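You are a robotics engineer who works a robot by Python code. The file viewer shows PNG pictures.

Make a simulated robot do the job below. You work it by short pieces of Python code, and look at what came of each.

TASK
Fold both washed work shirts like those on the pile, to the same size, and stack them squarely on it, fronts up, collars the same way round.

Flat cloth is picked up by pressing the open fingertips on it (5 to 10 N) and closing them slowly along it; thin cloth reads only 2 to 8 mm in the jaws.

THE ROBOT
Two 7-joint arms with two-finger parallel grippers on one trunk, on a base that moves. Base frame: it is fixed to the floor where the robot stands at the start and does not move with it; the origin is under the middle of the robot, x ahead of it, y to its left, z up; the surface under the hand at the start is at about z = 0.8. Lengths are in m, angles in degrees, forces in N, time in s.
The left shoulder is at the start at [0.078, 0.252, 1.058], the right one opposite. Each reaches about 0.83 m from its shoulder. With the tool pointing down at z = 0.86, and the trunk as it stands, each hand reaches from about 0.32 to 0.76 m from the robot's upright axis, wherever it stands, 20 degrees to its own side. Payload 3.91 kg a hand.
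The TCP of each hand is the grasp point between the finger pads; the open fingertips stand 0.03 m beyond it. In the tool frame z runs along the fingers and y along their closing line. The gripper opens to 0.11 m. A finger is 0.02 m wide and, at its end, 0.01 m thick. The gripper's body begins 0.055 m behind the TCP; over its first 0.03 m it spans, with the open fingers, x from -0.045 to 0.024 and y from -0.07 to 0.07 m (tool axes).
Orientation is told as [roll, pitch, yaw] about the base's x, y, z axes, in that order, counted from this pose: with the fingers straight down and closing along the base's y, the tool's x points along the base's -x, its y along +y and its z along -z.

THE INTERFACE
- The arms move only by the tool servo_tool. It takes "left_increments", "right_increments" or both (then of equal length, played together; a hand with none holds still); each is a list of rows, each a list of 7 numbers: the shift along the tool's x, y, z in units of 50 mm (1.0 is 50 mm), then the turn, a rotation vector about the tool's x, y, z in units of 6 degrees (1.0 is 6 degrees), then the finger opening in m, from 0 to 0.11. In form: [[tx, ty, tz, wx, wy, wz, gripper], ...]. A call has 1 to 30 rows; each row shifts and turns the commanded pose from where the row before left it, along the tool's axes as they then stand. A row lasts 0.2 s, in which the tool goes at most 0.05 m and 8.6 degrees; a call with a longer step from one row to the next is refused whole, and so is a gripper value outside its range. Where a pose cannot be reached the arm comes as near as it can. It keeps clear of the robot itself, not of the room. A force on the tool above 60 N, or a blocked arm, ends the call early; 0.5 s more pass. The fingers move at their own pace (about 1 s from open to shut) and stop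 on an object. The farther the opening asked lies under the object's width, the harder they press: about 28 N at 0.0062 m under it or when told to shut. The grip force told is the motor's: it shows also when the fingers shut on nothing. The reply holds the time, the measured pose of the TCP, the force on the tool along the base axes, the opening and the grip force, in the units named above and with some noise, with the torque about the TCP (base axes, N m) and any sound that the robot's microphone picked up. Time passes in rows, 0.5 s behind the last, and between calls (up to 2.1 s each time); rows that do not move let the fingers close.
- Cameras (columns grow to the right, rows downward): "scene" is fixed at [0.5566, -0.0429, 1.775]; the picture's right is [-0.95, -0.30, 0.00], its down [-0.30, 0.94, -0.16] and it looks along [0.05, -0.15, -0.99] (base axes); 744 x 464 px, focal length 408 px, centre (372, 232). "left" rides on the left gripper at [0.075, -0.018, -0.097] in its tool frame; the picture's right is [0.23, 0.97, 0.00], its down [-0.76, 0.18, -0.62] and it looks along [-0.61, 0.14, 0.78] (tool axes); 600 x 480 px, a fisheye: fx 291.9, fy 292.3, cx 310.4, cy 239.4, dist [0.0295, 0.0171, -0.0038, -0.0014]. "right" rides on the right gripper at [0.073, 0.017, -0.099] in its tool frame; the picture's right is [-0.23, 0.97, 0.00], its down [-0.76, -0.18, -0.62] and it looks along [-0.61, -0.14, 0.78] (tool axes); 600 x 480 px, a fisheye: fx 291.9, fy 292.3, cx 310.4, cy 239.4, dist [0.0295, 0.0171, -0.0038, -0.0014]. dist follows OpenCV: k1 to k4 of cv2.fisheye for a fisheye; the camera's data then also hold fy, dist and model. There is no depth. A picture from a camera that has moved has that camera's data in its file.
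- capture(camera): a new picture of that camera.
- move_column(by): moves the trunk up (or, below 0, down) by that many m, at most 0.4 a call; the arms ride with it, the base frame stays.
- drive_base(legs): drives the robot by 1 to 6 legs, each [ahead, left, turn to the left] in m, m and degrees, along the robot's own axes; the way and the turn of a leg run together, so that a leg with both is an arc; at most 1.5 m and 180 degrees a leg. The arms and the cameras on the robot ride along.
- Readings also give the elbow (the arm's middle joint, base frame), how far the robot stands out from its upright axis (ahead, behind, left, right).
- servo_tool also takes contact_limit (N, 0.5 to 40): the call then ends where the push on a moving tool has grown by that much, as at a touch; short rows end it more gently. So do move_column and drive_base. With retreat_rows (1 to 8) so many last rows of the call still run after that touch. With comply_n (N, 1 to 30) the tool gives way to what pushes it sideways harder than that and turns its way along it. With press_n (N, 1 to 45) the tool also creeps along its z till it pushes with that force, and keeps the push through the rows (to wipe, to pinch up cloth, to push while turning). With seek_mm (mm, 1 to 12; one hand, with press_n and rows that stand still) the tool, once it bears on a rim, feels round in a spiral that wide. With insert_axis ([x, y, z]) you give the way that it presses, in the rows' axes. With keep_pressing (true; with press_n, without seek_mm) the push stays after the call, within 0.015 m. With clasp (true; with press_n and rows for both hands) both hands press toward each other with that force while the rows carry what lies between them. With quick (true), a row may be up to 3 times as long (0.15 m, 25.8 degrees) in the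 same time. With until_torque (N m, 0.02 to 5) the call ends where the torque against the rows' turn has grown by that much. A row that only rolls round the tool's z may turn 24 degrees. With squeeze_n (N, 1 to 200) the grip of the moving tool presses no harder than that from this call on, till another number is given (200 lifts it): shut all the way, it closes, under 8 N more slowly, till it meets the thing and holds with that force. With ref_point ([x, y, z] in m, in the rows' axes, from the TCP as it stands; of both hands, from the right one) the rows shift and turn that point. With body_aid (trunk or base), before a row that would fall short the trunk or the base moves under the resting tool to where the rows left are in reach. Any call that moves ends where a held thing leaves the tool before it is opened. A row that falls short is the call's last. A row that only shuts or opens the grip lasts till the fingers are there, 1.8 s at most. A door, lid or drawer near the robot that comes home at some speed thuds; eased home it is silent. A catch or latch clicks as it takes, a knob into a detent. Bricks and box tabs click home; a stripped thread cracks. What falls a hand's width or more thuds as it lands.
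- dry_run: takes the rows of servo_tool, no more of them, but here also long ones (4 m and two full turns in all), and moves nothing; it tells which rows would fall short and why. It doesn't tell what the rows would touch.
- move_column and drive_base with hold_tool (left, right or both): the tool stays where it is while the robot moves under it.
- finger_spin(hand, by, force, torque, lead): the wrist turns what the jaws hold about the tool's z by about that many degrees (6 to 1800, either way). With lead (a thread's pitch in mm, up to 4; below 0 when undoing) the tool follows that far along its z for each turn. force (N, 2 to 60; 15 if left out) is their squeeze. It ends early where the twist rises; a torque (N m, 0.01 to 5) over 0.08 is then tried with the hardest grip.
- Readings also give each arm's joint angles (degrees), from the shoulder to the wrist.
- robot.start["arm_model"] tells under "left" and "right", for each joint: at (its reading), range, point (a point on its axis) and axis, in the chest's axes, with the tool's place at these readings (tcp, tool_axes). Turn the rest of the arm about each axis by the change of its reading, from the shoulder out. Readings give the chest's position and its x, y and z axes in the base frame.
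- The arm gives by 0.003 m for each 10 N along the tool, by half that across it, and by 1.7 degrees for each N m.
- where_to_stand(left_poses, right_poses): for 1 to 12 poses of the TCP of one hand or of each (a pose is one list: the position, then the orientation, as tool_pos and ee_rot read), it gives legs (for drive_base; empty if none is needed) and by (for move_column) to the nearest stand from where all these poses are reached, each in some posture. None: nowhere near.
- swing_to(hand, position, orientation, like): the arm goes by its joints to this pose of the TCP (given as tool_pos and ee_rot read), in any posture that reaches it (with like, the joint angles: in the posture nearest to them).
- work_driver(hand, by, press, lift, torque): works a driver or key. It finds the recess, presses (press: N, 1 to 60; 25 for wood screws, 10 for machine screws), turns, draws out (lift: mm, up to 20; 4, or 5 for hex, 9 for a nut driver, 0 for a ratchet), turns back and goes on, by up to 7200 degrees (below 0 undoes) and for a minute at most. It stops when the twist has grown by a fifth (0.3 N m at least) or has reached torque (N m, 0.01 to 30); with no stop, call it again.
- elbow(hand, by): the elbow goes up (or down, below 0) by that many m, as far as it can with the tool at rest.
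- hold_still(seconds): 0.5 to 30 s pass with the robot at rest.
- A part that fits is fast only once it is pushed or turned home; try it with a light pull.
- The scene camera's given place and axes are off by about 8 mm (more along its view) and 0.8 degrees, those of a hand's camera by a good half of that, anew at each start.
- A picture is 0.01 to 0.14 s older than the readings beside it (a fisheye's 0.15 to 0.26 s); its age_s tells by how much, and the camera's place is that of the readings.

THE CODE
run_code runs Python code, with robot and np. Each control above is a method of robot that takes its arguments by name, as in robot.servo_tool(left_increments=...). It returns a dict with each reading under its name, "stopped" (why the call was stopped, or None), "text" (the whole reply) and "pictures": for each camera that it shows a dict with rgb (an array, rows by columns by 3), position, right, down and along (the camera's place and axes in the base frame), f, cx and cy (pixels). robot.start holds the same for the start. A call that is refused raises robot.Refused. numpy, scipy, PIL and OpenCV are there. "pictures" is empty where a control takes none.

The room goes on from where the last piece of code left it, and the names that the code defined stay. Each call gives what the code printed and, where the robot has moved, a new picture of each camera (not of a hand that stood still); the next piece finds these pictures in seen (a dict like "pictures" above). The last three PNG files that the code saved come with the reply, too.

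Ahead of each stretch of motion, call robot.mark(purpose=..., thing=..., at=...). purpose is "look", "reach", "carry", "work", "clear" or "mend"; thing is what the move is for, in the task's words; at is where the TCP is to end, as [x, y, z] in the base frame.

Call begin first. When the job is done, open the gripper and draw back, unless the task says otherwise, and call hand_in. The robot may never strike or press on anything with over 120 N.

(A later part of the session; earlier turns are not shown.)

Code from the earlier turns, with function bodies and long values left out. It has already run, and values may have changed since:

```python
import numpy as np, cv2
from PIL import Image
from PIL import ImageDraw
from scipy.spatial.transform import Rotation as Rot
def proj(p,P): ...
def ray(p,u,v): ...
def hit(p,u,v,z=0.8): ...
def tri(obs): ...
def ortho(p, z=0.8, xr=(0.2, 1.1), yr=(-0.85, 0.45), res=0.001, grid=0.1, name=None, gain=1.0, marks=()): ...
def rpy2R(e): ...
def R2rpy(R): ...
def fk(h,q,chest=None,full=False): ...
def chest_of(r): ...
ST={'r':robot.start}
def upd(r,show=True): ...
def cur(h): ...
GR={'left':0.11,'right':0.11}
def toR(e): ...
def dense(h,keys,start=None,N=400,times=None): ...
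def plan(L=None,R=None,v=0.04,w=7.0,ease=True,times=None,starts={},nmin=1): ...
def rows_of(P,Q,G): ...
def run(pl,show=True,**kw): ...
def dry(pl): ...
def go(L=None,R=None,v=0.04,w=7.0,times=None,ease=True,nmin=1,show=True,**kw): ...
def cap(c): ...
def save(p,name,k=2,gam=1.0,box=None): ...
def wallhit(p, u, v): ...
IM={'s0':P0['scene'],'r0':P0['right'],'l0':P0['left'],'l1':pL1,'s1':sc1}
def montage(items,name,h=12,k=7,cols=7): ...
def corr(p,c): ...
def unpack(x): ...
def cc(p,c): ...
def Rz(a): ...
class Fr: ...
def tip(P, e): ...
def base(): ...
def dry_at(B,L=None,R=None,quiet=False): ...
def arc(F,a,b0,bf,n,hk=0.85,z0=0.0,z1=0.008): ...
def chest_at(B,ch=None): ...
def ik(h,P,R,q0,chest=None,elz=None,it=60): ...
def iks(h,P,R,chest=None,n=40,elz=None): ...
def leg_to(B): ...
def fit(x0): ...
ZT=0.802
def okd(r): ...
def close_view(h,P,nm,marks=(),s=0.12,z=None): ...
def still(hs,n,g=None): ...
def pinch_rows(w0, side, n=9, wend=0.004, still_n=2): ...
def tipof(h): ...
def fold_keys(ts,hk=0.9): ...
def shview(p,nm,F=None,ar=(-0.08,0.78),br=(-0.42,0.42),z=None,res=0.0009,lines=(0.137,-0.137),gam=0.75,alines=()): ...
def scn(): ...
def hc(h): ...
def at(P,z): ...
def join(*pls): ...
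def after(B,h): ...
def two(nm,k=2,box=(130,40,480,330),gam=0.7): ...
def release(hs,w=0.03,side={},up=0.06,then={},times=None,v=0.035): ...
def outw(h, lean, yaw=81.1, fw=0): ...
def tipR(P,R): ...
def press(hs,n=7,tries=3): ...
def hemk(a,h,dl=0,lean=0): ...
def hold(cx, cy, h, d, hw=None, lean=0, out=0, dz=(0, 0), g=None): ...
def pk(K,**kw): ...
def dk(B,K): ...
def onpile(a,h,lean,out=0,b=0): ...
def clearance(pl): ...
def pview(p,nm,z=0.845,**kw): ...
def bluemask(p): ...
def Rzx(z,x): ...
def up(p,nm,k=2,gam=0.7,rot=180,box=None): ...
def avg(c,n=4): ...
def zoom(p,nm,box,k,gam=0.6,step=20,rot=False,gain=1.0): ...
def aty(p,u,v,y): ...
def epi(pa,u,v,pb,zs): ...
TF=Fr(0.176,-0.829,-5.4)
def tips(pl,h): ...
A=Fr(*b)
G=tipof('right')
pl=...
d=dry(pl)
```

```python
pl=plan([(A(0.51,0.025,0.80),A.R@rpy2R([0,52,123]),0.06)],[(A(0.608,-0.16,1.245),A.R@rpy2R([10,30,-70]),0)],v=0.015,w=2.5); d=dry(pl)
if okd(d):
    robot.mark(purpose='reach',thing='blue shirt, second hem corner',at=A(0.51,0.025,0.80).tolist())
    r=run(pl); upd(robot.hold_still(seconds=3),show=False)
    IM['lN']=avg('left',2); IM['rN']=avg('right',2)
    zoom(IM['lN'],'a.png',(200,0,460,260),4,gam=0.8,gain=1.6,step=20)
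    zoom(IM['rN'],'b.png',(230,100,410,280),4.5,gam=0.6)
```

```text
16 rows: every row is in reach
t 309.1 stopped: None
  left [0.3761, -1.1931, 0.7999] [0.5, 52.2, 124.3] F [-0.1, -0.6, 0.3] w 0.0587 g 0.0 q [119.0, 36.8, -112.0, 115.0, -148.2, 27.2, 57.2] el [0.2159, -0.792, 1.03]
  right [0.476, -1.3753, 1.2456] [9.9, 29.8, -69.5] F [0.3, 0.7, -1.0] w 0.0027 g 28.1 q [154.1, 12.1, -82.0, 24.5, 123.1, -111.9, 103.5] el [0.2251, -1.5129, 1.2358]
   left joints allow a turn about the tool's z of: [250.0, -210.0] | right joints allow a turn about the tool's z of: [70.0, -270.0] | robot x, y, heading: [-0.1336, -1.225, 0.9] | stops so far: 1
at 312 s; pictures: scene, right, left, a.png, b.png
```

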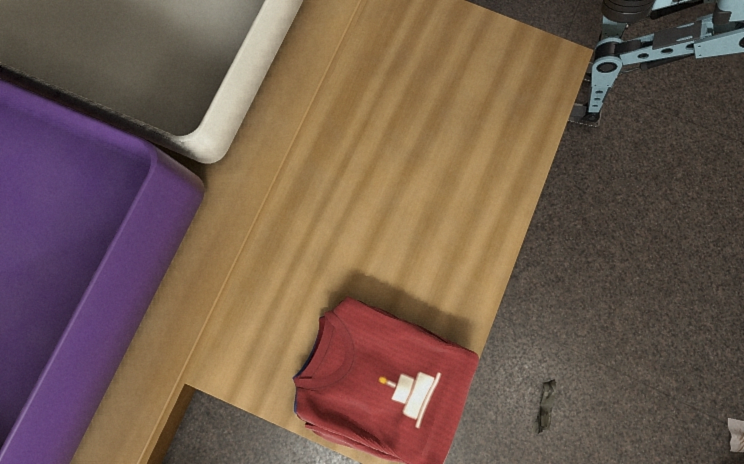

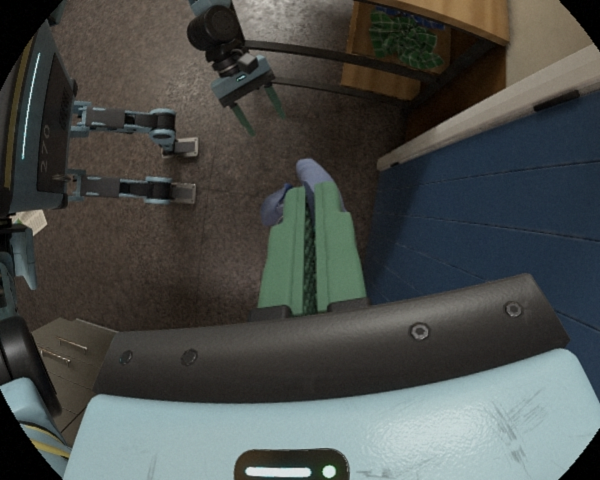

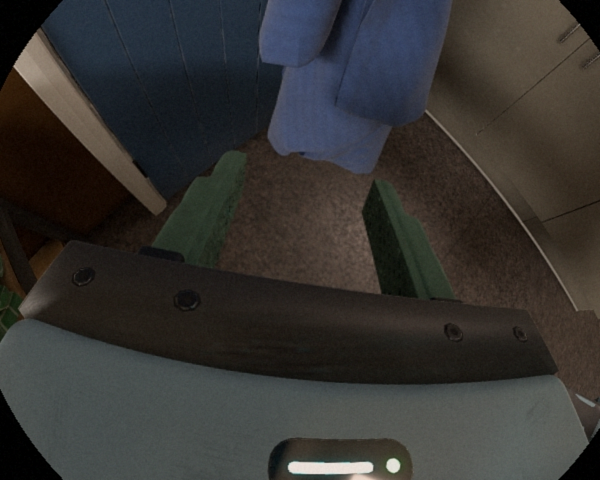

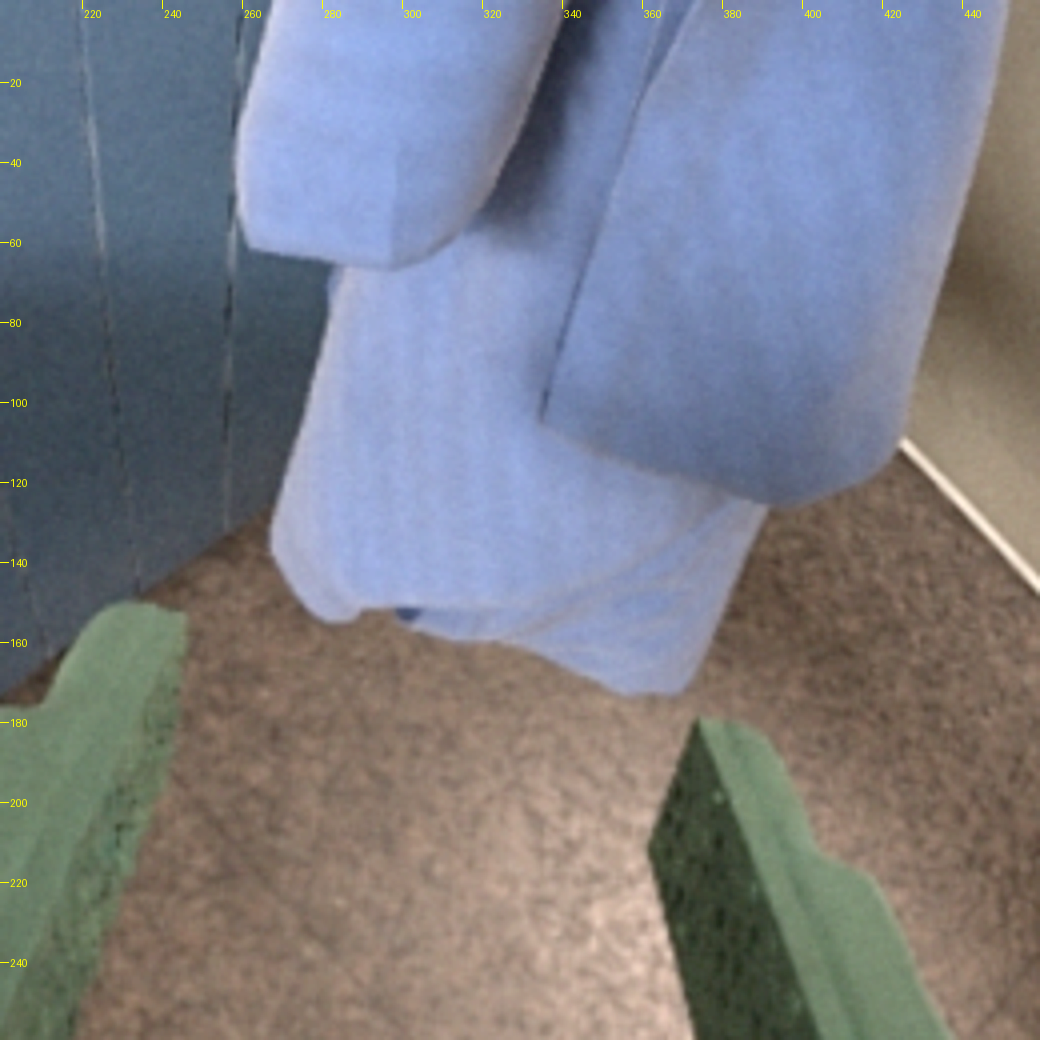

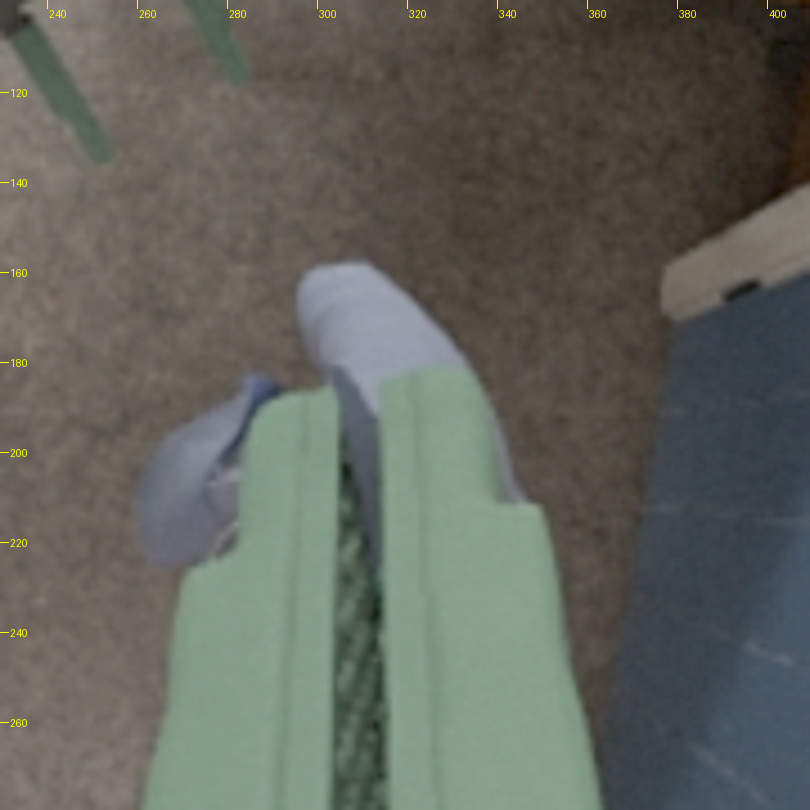

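```python
IM['lN']=avg('left',2); IM['rN']=avg('right',2)
zoom(IM['lN'],'a.png',(230,0,370,100),6,gam=0.8,gain=1.6,step=10)
zoom(IM['rN'],'b.png',(270,140,350,200),8,gam=0.6,step=10)
G=tipof('right')
for a,b_ in [((280,64),(305,158.5)),((261,61),(311,159)),((313,57),(296,166))]:
    X,e=tri([(IM['lN'],*a),(IM['rN'],*b_)]); print(A.inv(X).round(3),np.round(e,1).tolist(),np.linalg.norm(X-G).round(3))
p,R_=cur('left')
for s,uv in [(1,(254,136)),(-1,(284,118))]:
    for sg in (1,-1): print(sg,proj(IM['rN'],p+0.03*R_[:,2]+sg*0.034*R_[:,1]).round(1))
```

```text
[ 0.602 -0.055  0.771] [[-2.6, -0.6], [-0.7, 0.4]] 0.453
[ 0.616 -0.053  0.764] [[-0.2, -0.0], [-0.1, 0.0]] 0.46
[ 0.586 -0.071  0.778] [[0.2, 0.0], [0.0, -0.0]] 0.444
1 [252.9 136.3]
-1 [282.  119.8]
1 [252.9 136.3]
-1 [282.  119.8]
at 312 s; pictures: a.png, b.png
```

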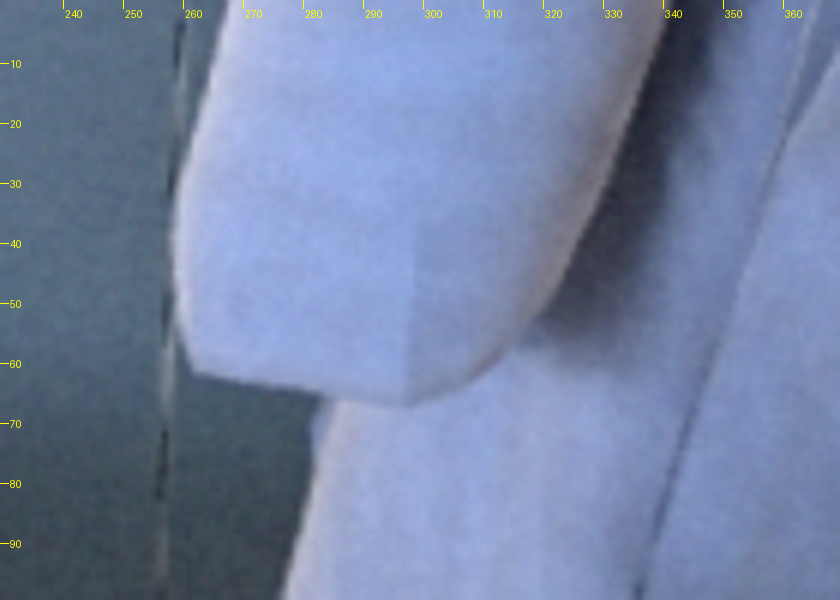

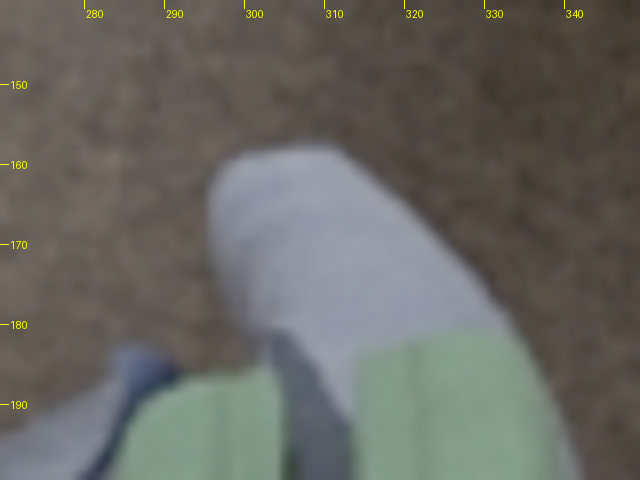

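```python
Rg=A.R@rpy2R([0,54,120]); Pg=A(0.616,-0.081,0.777)-0.03*Rg[:,2]
pl=plan([(A(0.566,0.002,0.797),Rg,0.066),(Pg,Rg,0.066)],None,v=0.025); d=dry(pl)
if okd(d):
    robot.mark(purpose='reach',thing='blue shirt, second hem corner',at=Pg.tolist())
    r=run(pl)
    IM['lO']=avg('left',2); IM['rO']=avg('right',2)
    zoom(IM['lO'],'a.png',(180,40,460,300),3.5,gam=0.8,gain=1.6,step=20)
    zoom(IM['rO'],'b.png',(250,110,370,210),7,gam=0.6,step=10)
```

```text
7 rows: every row is in reach
t 314.1 stopped: None
  left [0.471, -1.2766, 0.7944] [0.0, 53.9, 120.6] F [-0.3, -0.6, 0.2] w 0.0657 g 0.1 q [124.3, 15.2, -119.8, 85.6, -129.1, 10.1, 48.2] el [0.2641, -0.9058, 1.054]
  right [0.4761, -1.375, 1.2456] [9.9, 29.8, -69.5] F [0.4, 0.6, -1.1] w 0.0027 g 27.6 q [154.1, 12.1, -82.0, 24.5, 123.1, -111.8, 103.6] el [0.2251, -1.5129, 1.2358]
   left joints allow a turn about the tool's z of: [260.0, -210.0] | robot x, y, heading: [-0.1336, -1.2249, 0.9] | stops so far: 1
at 314 s; pictures: scene, left, a.png, b.png
```

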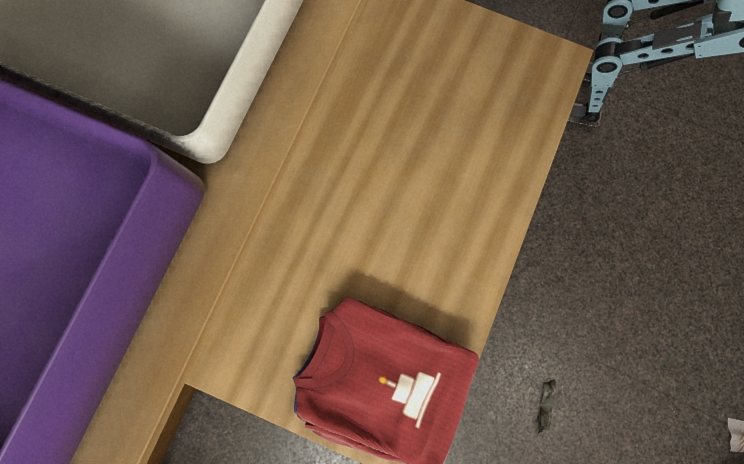

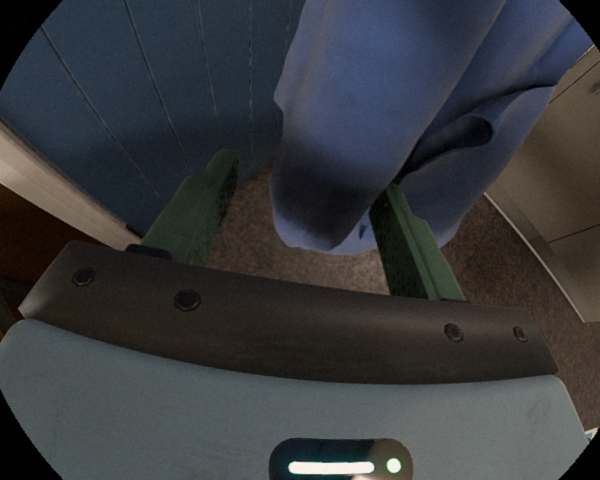

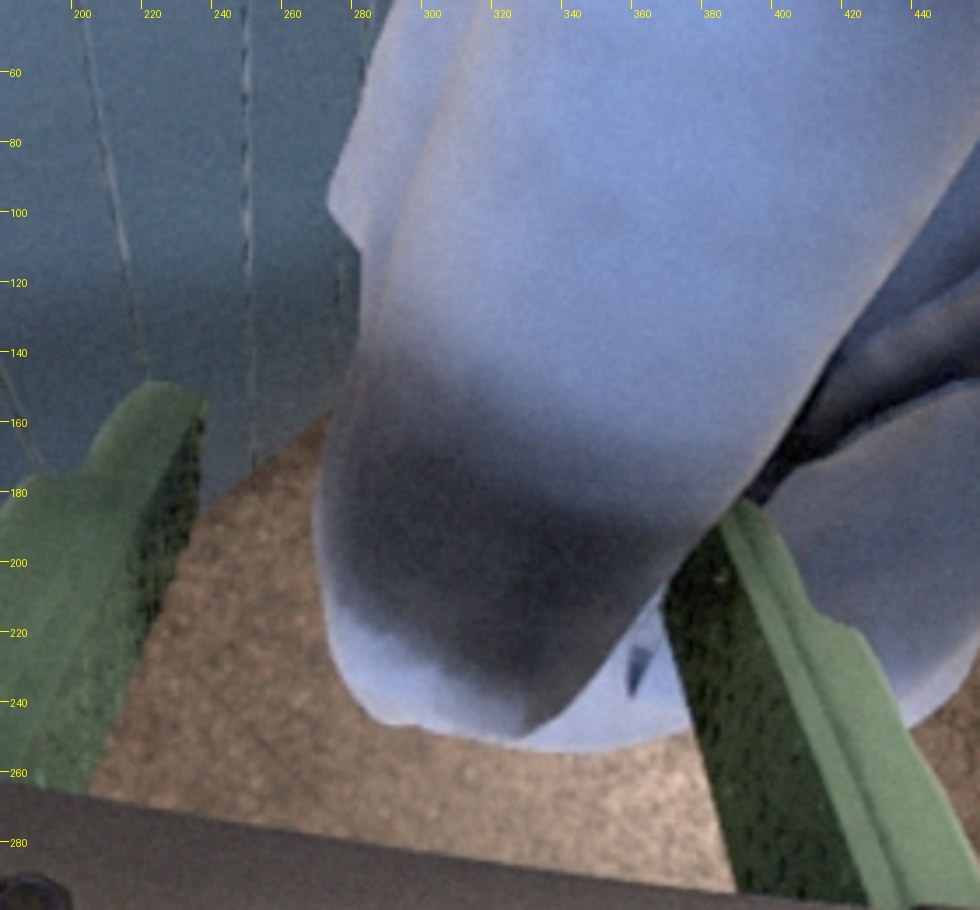

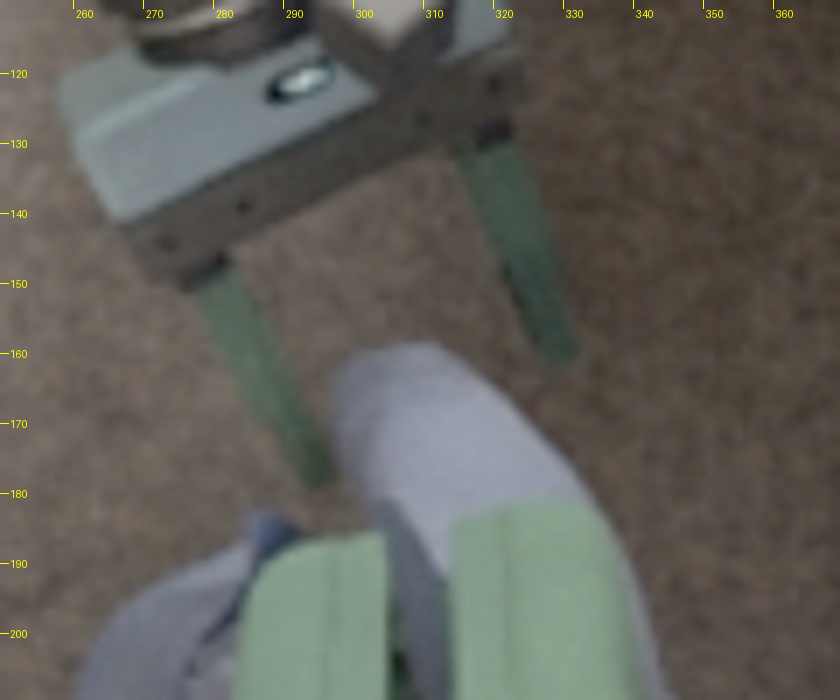

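```python
p,R_=cur('left'); dv=A.R@np.array([0.5,-0.866,0])*0.012+0.004*R_[:,1]; dl=R_.T@dv/0.05
robot.mark(purpose='reach',thing='blue shirt, second hem corner',at=(p+dv).tolist())
r=upd(robot.servo_tool(left_increments=[[*(dl*0.6).tolist(),0,0,0,0.055],[*(dl*0.4).tolist(),0,0,0,0.04],[0,0,0,0,0,0,0.025],[0,0,0,0,0,0,0.0],[0,0,0,0,0,0,0.0]])); GR['left']=0
print(np.linalg.norm(tipof('left')-tipof('right')))
```

```text
t 320.9 stopped: None
  left [0.4732, -1.2885, 0.7944] [0.1, 53.9, 120.8] F [-0.1, -0.6, 0.2] w 0.0053 g 5.7 q [124.8, 12.7, -120.9, 83.8, -130.6, 9.5, 51.6] el [0.2659, -0.92, 1.057]
  right [0.4761, -1.3751, 1.2455] [9.9, 29.8, -69.5] F [0.5, 0.8, -1.3] w 0.0027 g 27.9 q [154.0, 12.2, -82.0, 24.8, 123.2, -111.7, 103.7] el [0.225, -1.5139, 1.2359]
   left joints allow a turn about the tool's z of: [260.0, -210.0] | robot x, y, heading: [-0.1336, -1.225, 0.9] | stops so far: 1
0.44916068677007526
at 321 s; pictures: scene, left
```

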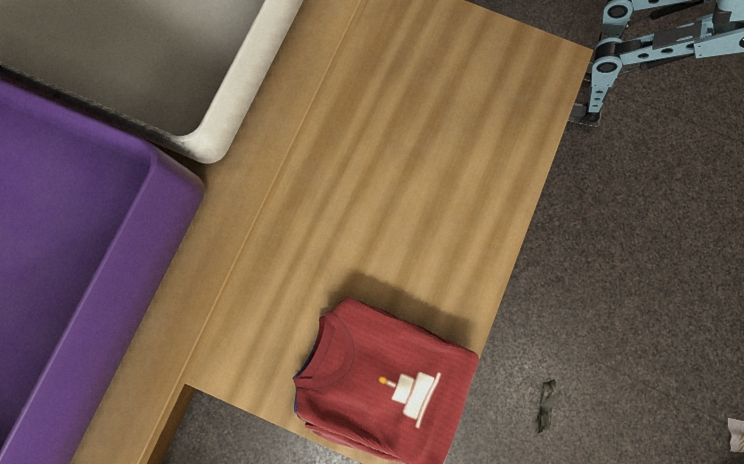

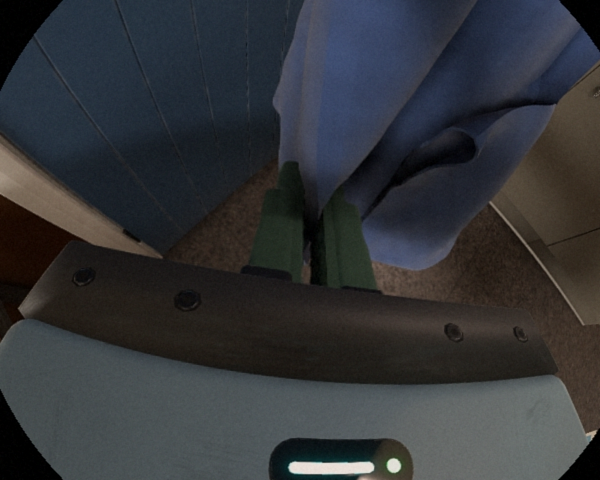

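```python
p=IM['rL']
for nm,uv,z in [('NR leg',(318,104),0),('FR leg',(462,130),0),('foot L',(262,160),0.03),('foot R',(258,205),0.03),('door frame',(436,182),0)]:
    X=hit(p,*uv,z); print(nm,'TF',TF.inv(X).round(3),'rel',A.inv(X).round(3))
def Bof(u,v,h): P=TF(u,v); return (float(P[0]),float(P[1]),TF.th+h)
def tpose(u,v,h,yaw,tu=0,tv=0):
    # fingertips at (u,v,h); fingers tilted toward +u by tu and toward +v by tv; yaw in the table frame
    z=np.array([np.tan(np.radians(tu)),np.tan(np.radians(tv)),-1.]); z/=np.linalg.norm(z)
    ax=np.cross([0,0,-1.],z); s=np.linalg.norm(ax); Tl=Rot.from_rotvec(ax/max(s,1e-9)*np.arcsin(s)).as_matrix()
    Rr=TF.R@Tl@rpy2R([0,0,yaw]); return tipR(TF(u,v,ZT+h),Rr)
def rel_to_now(B,k): 
    A_=Fr(*base()); Bf=Fr(*B); return (A_(*Bf.inv(k[0])),A_.R@Bf.R.T@k[1])+tuple(k[2:])
for hd,dv,tu,tv,yw in [(48,0.27,45,25,-25),(48,0.25,40,20,-25),(45,0.25,45,20,-45),(52,0.30,45,30,-25)]:
    B=Bof(-0.31,-0.42,hd); v=-0.42+dv
    kR=rel_to_now(B,tpose(0.57,v,0.26,yw,tu,tv)); kL=rel_to_now(B,tpose(0.16,v,0.17,178,35,-10))
    pl=plan([kL],[kR],v=0.035,w=6); print(hd,dv,tu,tv,A.inv(kR[0]).round(2),A.inv(kL[0]).round(2),np.linalg.norm(tips(pl,'left')-tips(pl,'right'),axis=1).round(2)); dry(pl)
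```

```text
NR leg TF [0.038 0.022 0.   ] rel [0.356 0.409 0.   ]
FR leg TF [0.78  0.037 0.   ] rel [1.095 0.343 0.   ]
foot L TF [-0.182 -0.31   0.03 ] rel [0.101 0.103 0.03 ]
foot R TF [-0.161 -0.534  0.03 ] rel [ 0.097 -0.122  0.03 ]
door frame TF [ 0.682 -0.258  0.   ] rel [0.966 0.06  0.   ]
48 0.27 45 25 [ 0.77 -0.46  1.08] [ 0.51 -0.15  1.  ] [0.45 0.44 0.41 0.39 0.37 0.36 0.35 0.35 0.35 0.36 0.37 0.39 0.41 0.42]
13 rows: every row is in reach
48 0.25 40 20 [ 0.76 -0.48  1.08] [ 0.49 -0.17  1.  ] [0.45 0.44 0.41 0.39 0.37 0.36 0.35 0.35 0.35 0.36 0.37 0.39 0.41 0.42]
13 rows: every row is in reach
45 0.25 45 20 [ 0.78 -0.44  1.08] [ 0.5  -0.14  1.  ] [0.45 0.44 0.41 0.39 0.37 0.36 0.35 0.35 0.35 0.36 0.37 0.39 0.41 0.42]
13 rows: every row is in reach
52 0.3 45 30 [ 0.76 -0.5   1.08] [ 0.52 -0.17  1.  ] [0.45 0.44 0.41 0.39 0.37 0.36 0.35 0.35 0.35 0.36 0.37 0.39 0.41 0.42]
13 rows: every row is in reach
at 321 s; pictures: scene
```

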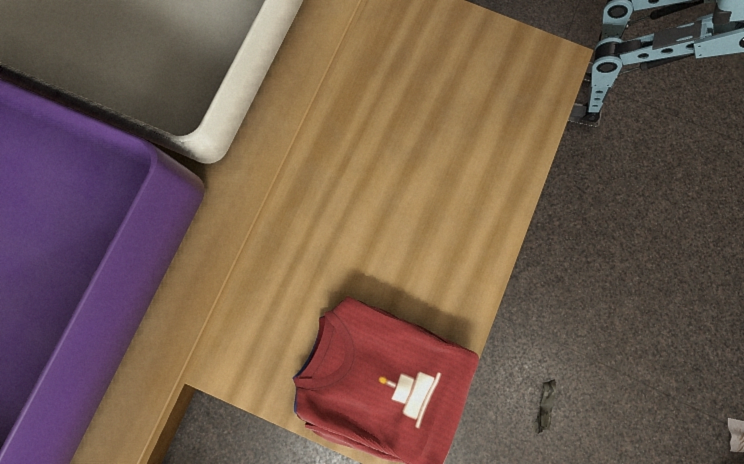

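```python
for k,pts in [('rL',[(436,182),(440,190),(428,240),(418,290)]),('rN',[(378,165),(381,172),(372,230)]),('lM',[(205,170),(217,162),(260,152),(305,145)]),('lN',[(158,212),(168,200),(230,152)])]:
    for uv in pts: print(k,uv,TF.inv(hit(IM[k],*uv,0)).round(3))
print(TF.inv(base()[:2]))
p=IM['rN']; I=Image.fromarray(p['rgb']).resize((1200,960)).point(lambda v:int(255*(v/255)**0.6)); D=ImageDraw.Draw(I)
for u,c in [(0.68,(255,255,0)),(0.79,(255,0,0))]:
    for z in np.arange(0,1.3,0.1):
        a=proj(p,TF(u,-0.258,z))*2; D.ellipse([a[0]-3,a[1]-3,a[0]+3,a[1]+3],fill=c)
for uv in [(0,0),(0.79,0),(0.4,0)]:
    a=proj(p,TF(*uv,ZT))*2; D.ellipse([a[0]-4,a[1]-4,a[0]+4,a[1]+4],fill=(0,255,0))
I.save('a.png')
```

```text
rL (436, 182) [ 0.682 -0.258  0.   ]
rL (440, 190) [ 0.71  -0.293  0.   ]
rL (428, 240) [ 0.697 -0.546  0.   ]
rL (418, 290) [ 0.706 -0.803  0.   ]
rN (378, 165) [ 0.671 -0.256  0.   ]
rN (381, 172) [ 0.691 -0.287  0.   ]
rN (372, 230) [ 0.698 -0.569  0.   ]
lM (205, 170) [ 0.666 -0.23   0.   ]
lM (217, 162) [ 0.687 -0.275  0.   ]
lM (260, 152) [ 0.693 -0.427  0.   ]
lM (305, 145) [ 0.692 -0.59   0.   ]
lN (158, 212) [ 0.668 -0.246  0.   ]
lN (168, 200) [ 0.68  -0.297  0.   ]
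lN (230, 152) [ 0.684 -0.567  0.   ]
[-0.27095909 -0.42337847  0.        ]
at 321 s; pictures: a.png
```

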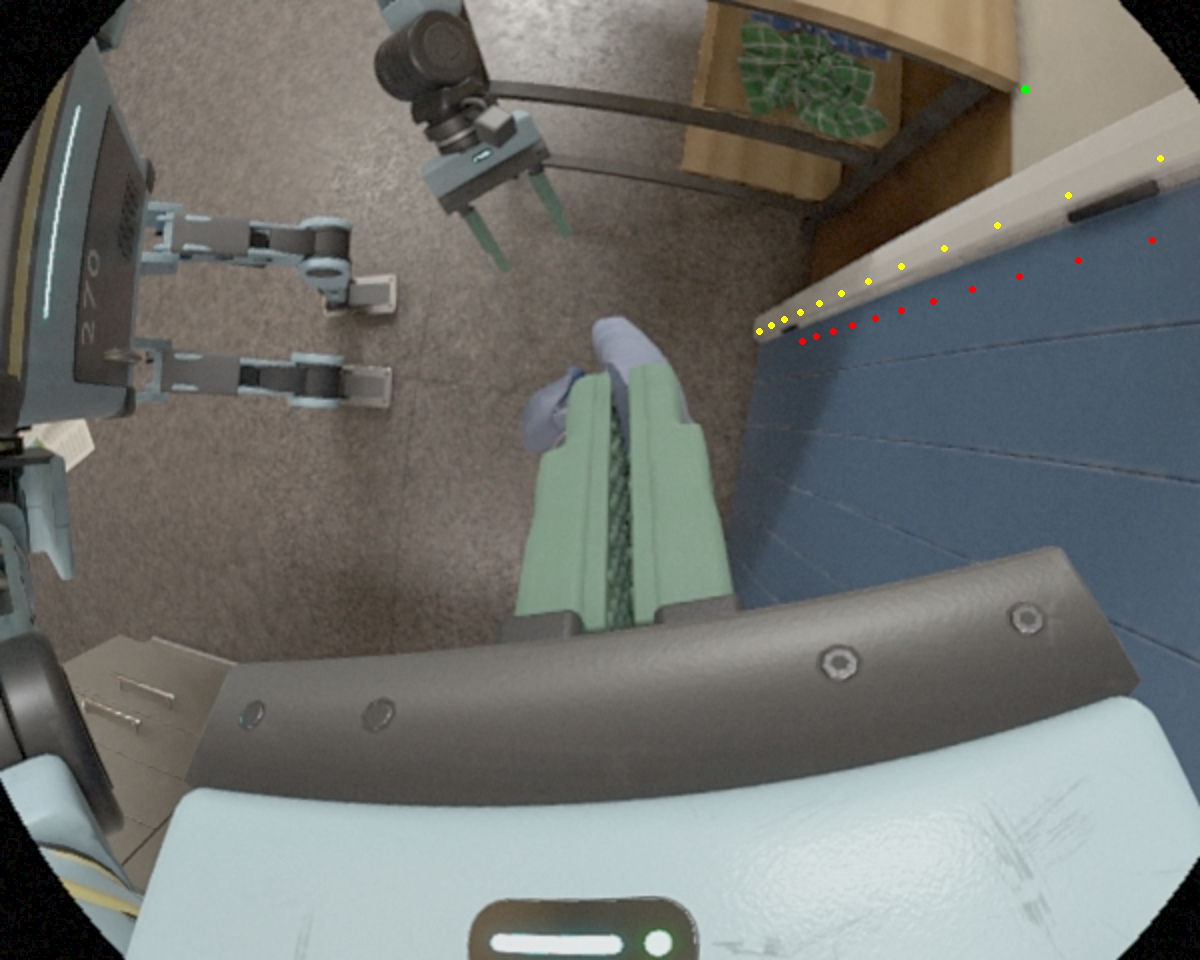

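```python
print('litter',hit(IM['rN'],30,222,0).round(2),TF.inv(hit(IM['rN'],30,222,0)).round(2))
B1=Bof(-0.31,-0.42,48)
kR=rel_to_now(B1,tpose(0.52,-0.15,0.27,-25,40,22)); kL=rel_to_now(B1,tpose(0.11,-0.15,0.18,178,30,-10))
pl=plan([kL],[kR],v=0.03,w=5); print(np.linalg.norm(tips(pl,'left')-tips(pl,'right'),axis=1).round(2)); d=dry(pl)
if okd(d):
    robot.mark(purpose='work',thing='blue shirt, spread its hem',at=kR[0].tolist())
    r=run(pl)
```

```text
litter [-1.24 -1.55  0.  ] [-1.34 -0.85  0.  ]
[0.45 0.44 0.42 0.4  0.38 0.36 0.35 0.35 0.35 0.35 0.36 0.37 0.39 0.41
 0.42]
14 rows: every row is in reach
t 324.2 stopped: None
  left [0.3428, -1.3359, 1.0072] [8.5, 30.1, 133.0] F [1.8, -2.9, -0.6] w 0.0052 g 4.6 q [153.9, 7.5, -105.9, 97.3, -71.6, 47.2, 37.4] el [0.2251, -0.953, 1.2259]
  right [0.6102, -1.6404, 1.0929] [35.5, -25.5, -80.1] F [-3.2, 1.7, -0.7] w 0.0027 g 28.3 q [148.4, 40.2, -107.0, 60.0, 78.5, -67.6, 94.3] el [0.1958, -1.6659, 1.1709]
   left joints allow a turn about the tool's z of: [210.0, -150.0] | right joints allow a turn about the tool's z of: [80.0, -260.0] | robot x, y, heading: [-0.1336, -1.2249, 0.9] | stops so far: 1
at 324 s; pictures: scene, right, left
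```

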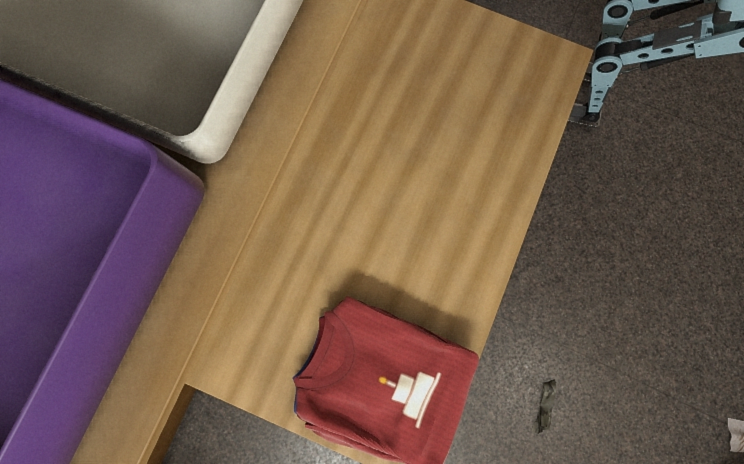

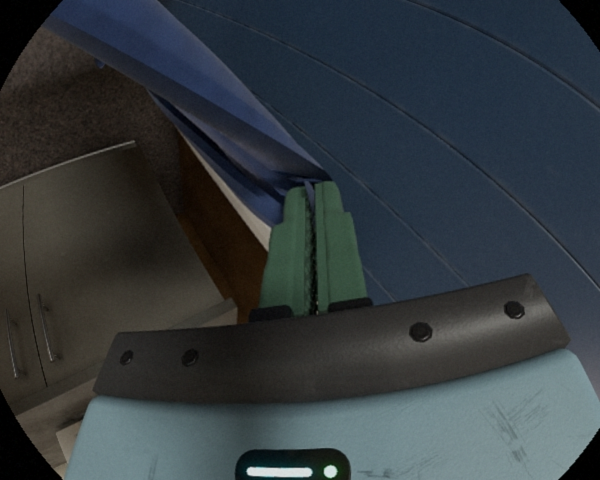

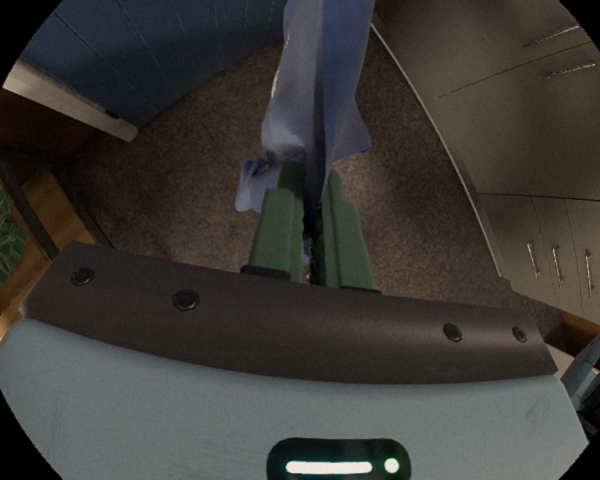

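```python
print(GR); print(ST['r']['text'][:700])
r=upd(robot.hold_still(seconds=0.5))
IM['lP']=avg('left',2); IM['rP']=avg('right',2)
zoom(IM['lP'],'a.png',(200,0,420,290),3.6,gam=0.7,gain=1.4,step=20)
```

```text
{'left': 0.0, 'right': 0.0}
clock: 324.2
left_tool_pos: [0.3428, -1.3359, 1.0072]
left_ee_rot: [8.5, 30.1, 133.0]
left_ft_force: [1.8, -2.9, -0.6]
left_wrist_torque: [0.1, 0.01, 0.01]
left_gripper_width: 0.0052
left_gripper_force: 4.6
left_joint angles: [153.9, 7.5, -105.9, 97.3, -71.6, 47.2, 37.4]
left_elbow: [0.2251, -0.953, 1.2259]
right_tool_pos: [0.6102, -1.6404, 1.0929]
right_ee_rot: [35.5, -25.5, -80.1]
right_ft_force: [-3.2, 1.7, -0.7]
right_wrist_torque: [0.14, 0.07, 0.14]
right_gripper_width: 0.0027
right_gripper_force: 28.3
right_joint angles: [148.4, 40.2, -107.0, 60.0, 78.5, -67.6, 94.3]
right_elbow: [0.1958, -1.6659, 1.1709]
left joints allow a turn about the tool's z of: [210.0, -150.0]
right joints allo
t 327.6 stopped: None
  left [0.3429, -1.3364, 1.0077] [8.5, 30.1, 133.0] F [2.0, -2.8, -0.6] w 0.0052 g 4.7 q [153.9, 7.5, -105.8, 97.2, -71.6, 47.3, 37.3] el [0.2247, -0.9541, 1.226]
  right [0.6103, -1.6412, 1.093] [35.5, -25.5, -80.1] F [-3.1, 2.0, -0.7] w 0.0027 g 27.8 q [148.4, 40.2, -107.0, 59.8, 78.5, -67.6, 94.2] el [0.1961, -1.6662, 1.17]
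   robot x, y, heading: [-0.1336, -1.225, 0.9] | stops so far: 1
at 328 s; pictures: scene, a.png
```

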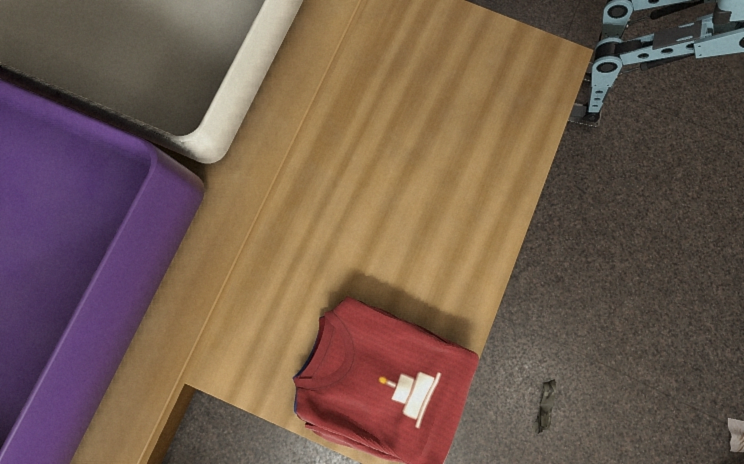

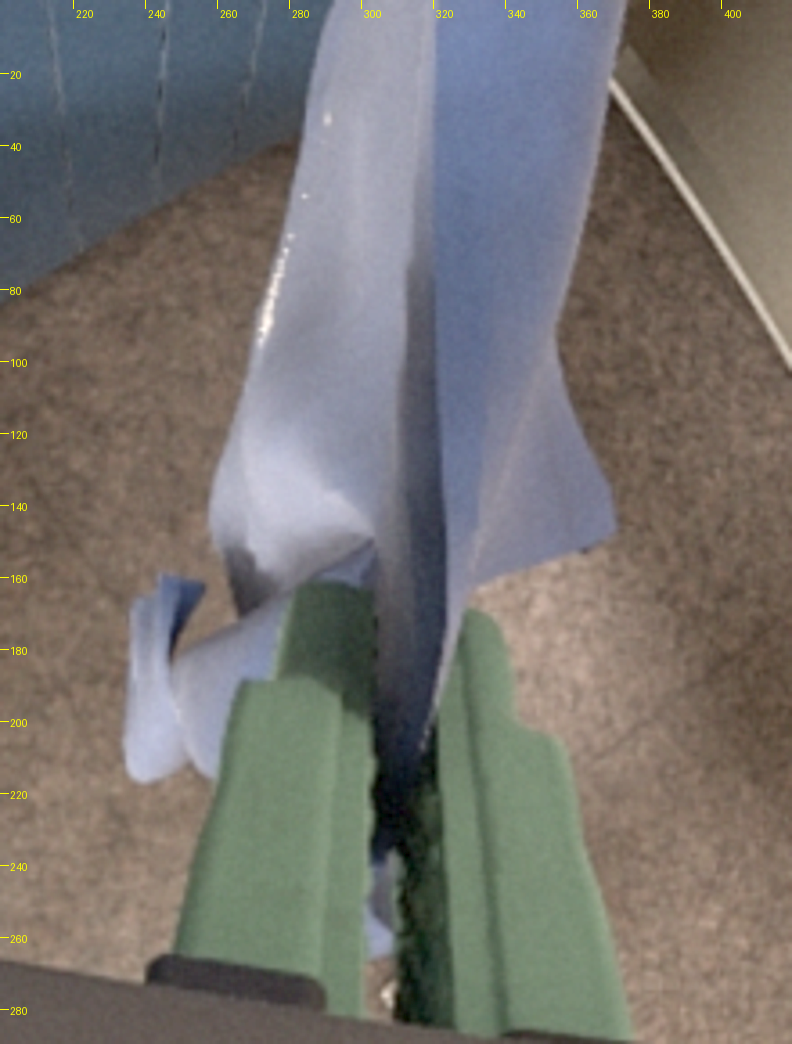

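```python
robot.mark(purpose='carry',thing='blue shirt, square to the table end',at=after(B1,'right'))
r=upd(robot.drive_base(legs=[leg_to(B1)]))
for h in ('left','right'): print(h,TF.inv(tipof(h)).round(3))
print(TF.inv(base()[:2]),base()[2]-TF.th)
```

```text
t 329.8 stopped: None
  left [0.2554, -0.9832, 1.0071] [8.6, 30.0, 174.5] F [2.4, -0.5, -0.3] w 0.005 g 5.0 q [153.9, 7.5, -105.9, 97.3, -71.5, 47.2, 37.2] el [-0.086, -0.775, 1.2261]
  right [0.6576, -1.0344, 1.0936] [35.8, -25.4, -38.8] F [-3.4, -0.2, -0.7] w 0.0027 g 28.0 q [148.4, 40.4, -106.9, 60.3, 78.3, -67.5, 94.7] el [0.365, -1.3289, 1.17]
   robot x, y, heading: [-0.1761, -1.22, 42.2] | stops so far: 1
left [ 0.108 -0.151  0.976]
right [ 0.517 -0.15   1.067]
[-0.31374102 -0.42240027  0.        ] 47.6
at 330 s; pictures: scene, right, left
```

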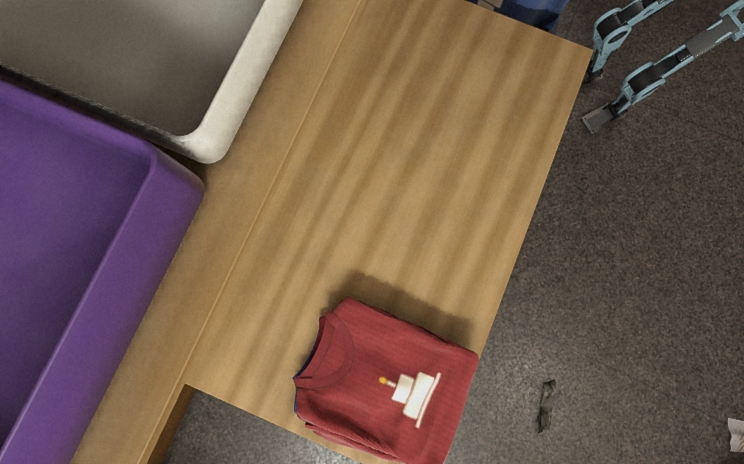

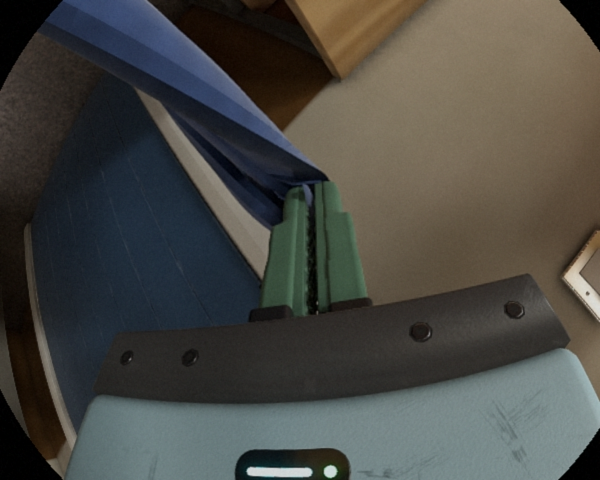

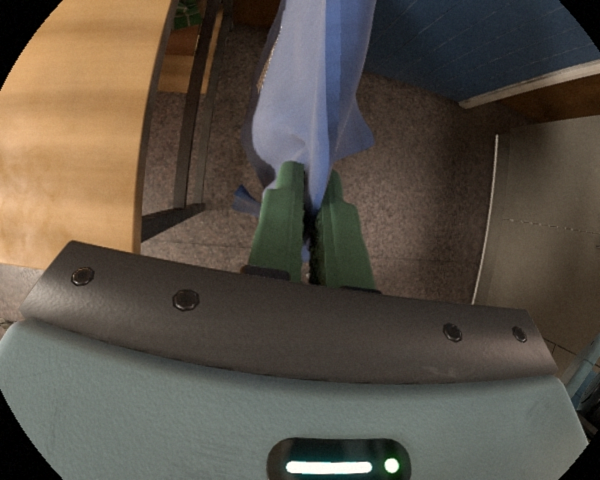

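```python
IM['lQ']=avg('left',3); IM['rQ']=avg('right',3); IM['sQ']=avg('scene',3)
zoom(IM['lQ'],'a.png',(200,0,420,290),3.6,gam=0.7,gain=1.4,step=20)
zoom(IM['rQ'],'b.png',(0,0,340,250),3.2,gam=0.6,gain=1.4,step=20)
zoom(IM['sQ'],'c.png',(440,0,620,70),6,gam=0.6,gain=1.3,step=20)
for uv in [(236,190),(236,208),(255,212),(305,260),(372,148)]:
    print(uv,[TF.inv(hit(IM['lQ'],*uv,z)).round(3).tolist() for z in (0.85,0.6,0.45,0.35)])
```

```text
(236, 190) [[0.106, -0.113, 0.85], [0.103, -0.109, 0.6], [0.102, -0.107, 0.45], [0.101, -0.106, 0.35]]
(236, 208) [[0.089, -0.114, 0.85], [0.072, -0.112, 0.6], [0.061, -0.111, 0.45], [0.054, -0.11, 0.35]]
(255, 212) [[0.087, -0.132, 0.85], [0.067, -0.147, 0.6], [0.056, -0.155, 0.45], [0.048, -0.161, 0.35]]
(305, 260) [[0.044, -0.185, 0.85], [-0.014, -0.247, 0.6], [-0.05, -0.285, 0.45], [-0.073, -0.31, 0.35]]
(372, 148) [[0.163, -0.241, 0.85], [0.213, -0.356, 0.6], [0.244, -0.424, 0.45], [0.264, -0.47, 0.35]]
at 336 s; pictures: a.png, b.png, c.png
```

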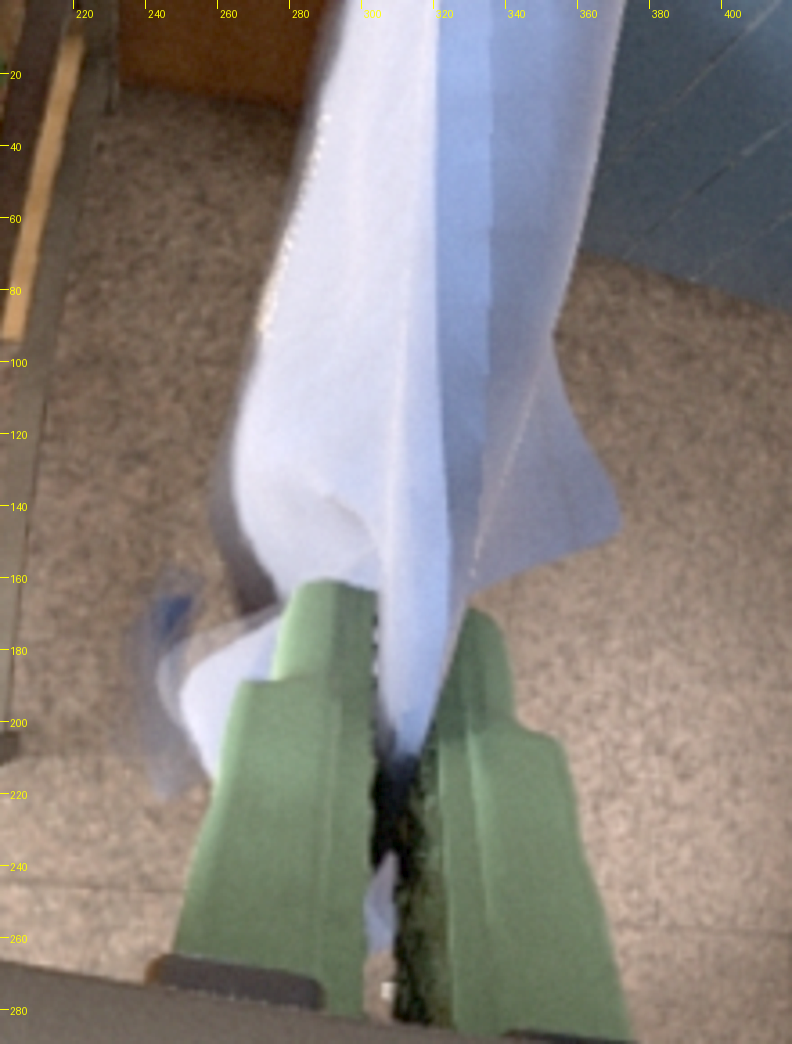

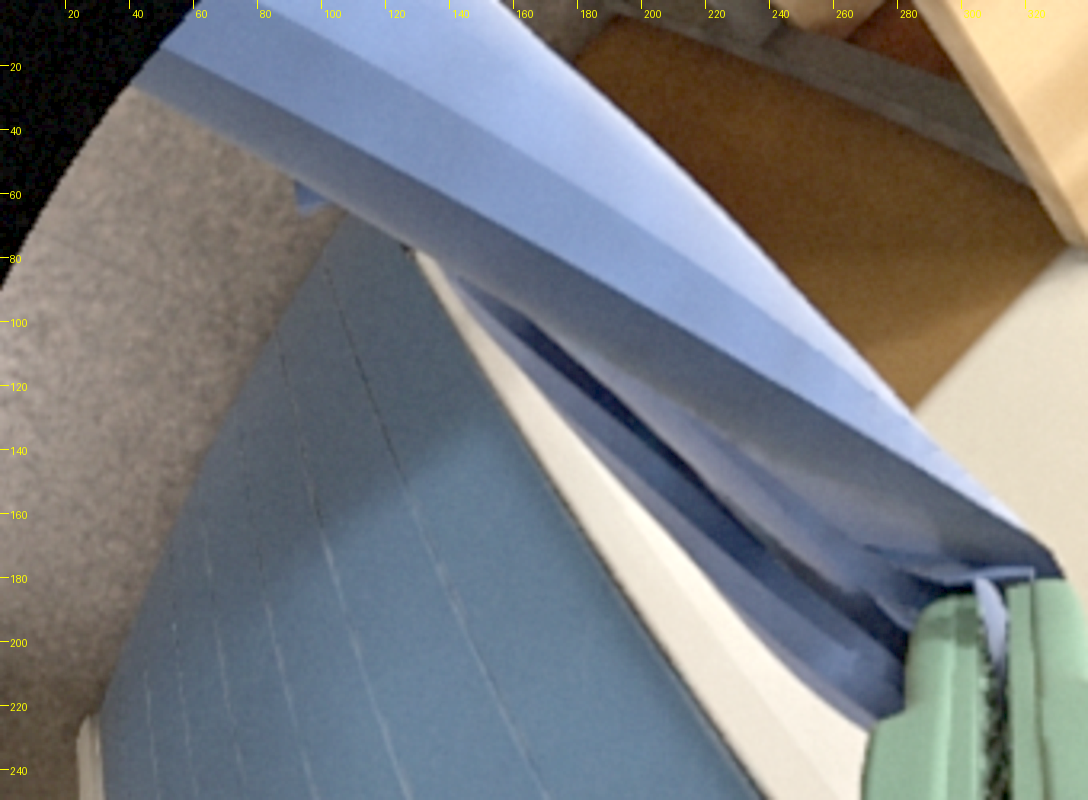

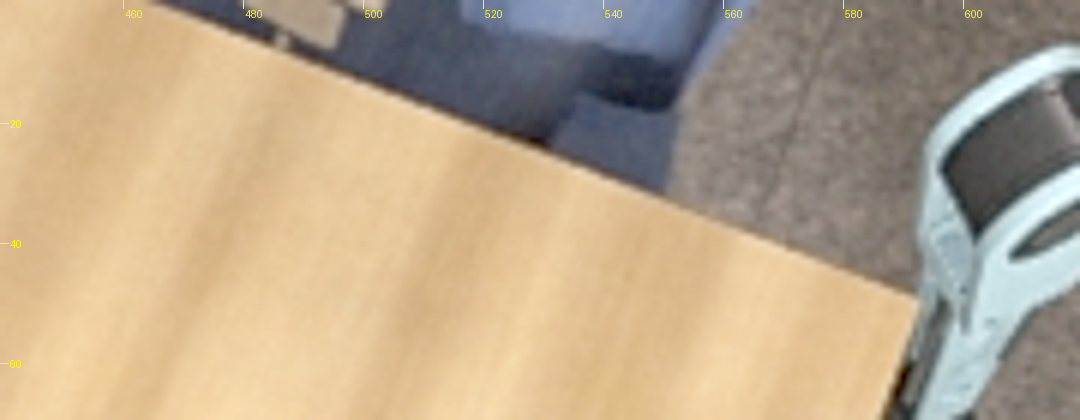

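```python
for vr,tu,tv,tvl in [(-0.11,45,27,-25),(-0.12,45,25,-30),(-0.10,48,30,-25)]:
    kR=tpose(0.572,vr,0.20,-25,tu,tv); kL=tpose(0.172,vr-0.08,0.12,178,32,tvl)
    pl=plan([kL],[kR],v=0.025,w=4); print(np.linalg.norm(tips(pl,'left')-tips(pl,'right'),axis=1).round(3)); d=dry(pl)
```

```text
[0.417 0.416 0.414 0.413 0.412 0.412 0.412]
6 rows: every row is in reach
[0.417 0.416 0.414 0.413 0.412 0.412 0.412]
6 rows: every row is in reach
[0.417 0.416 0.414 0.413 0.412 0.412 0.412]
6 rows: every row is in reach
at 336 s; pictures: scene
```

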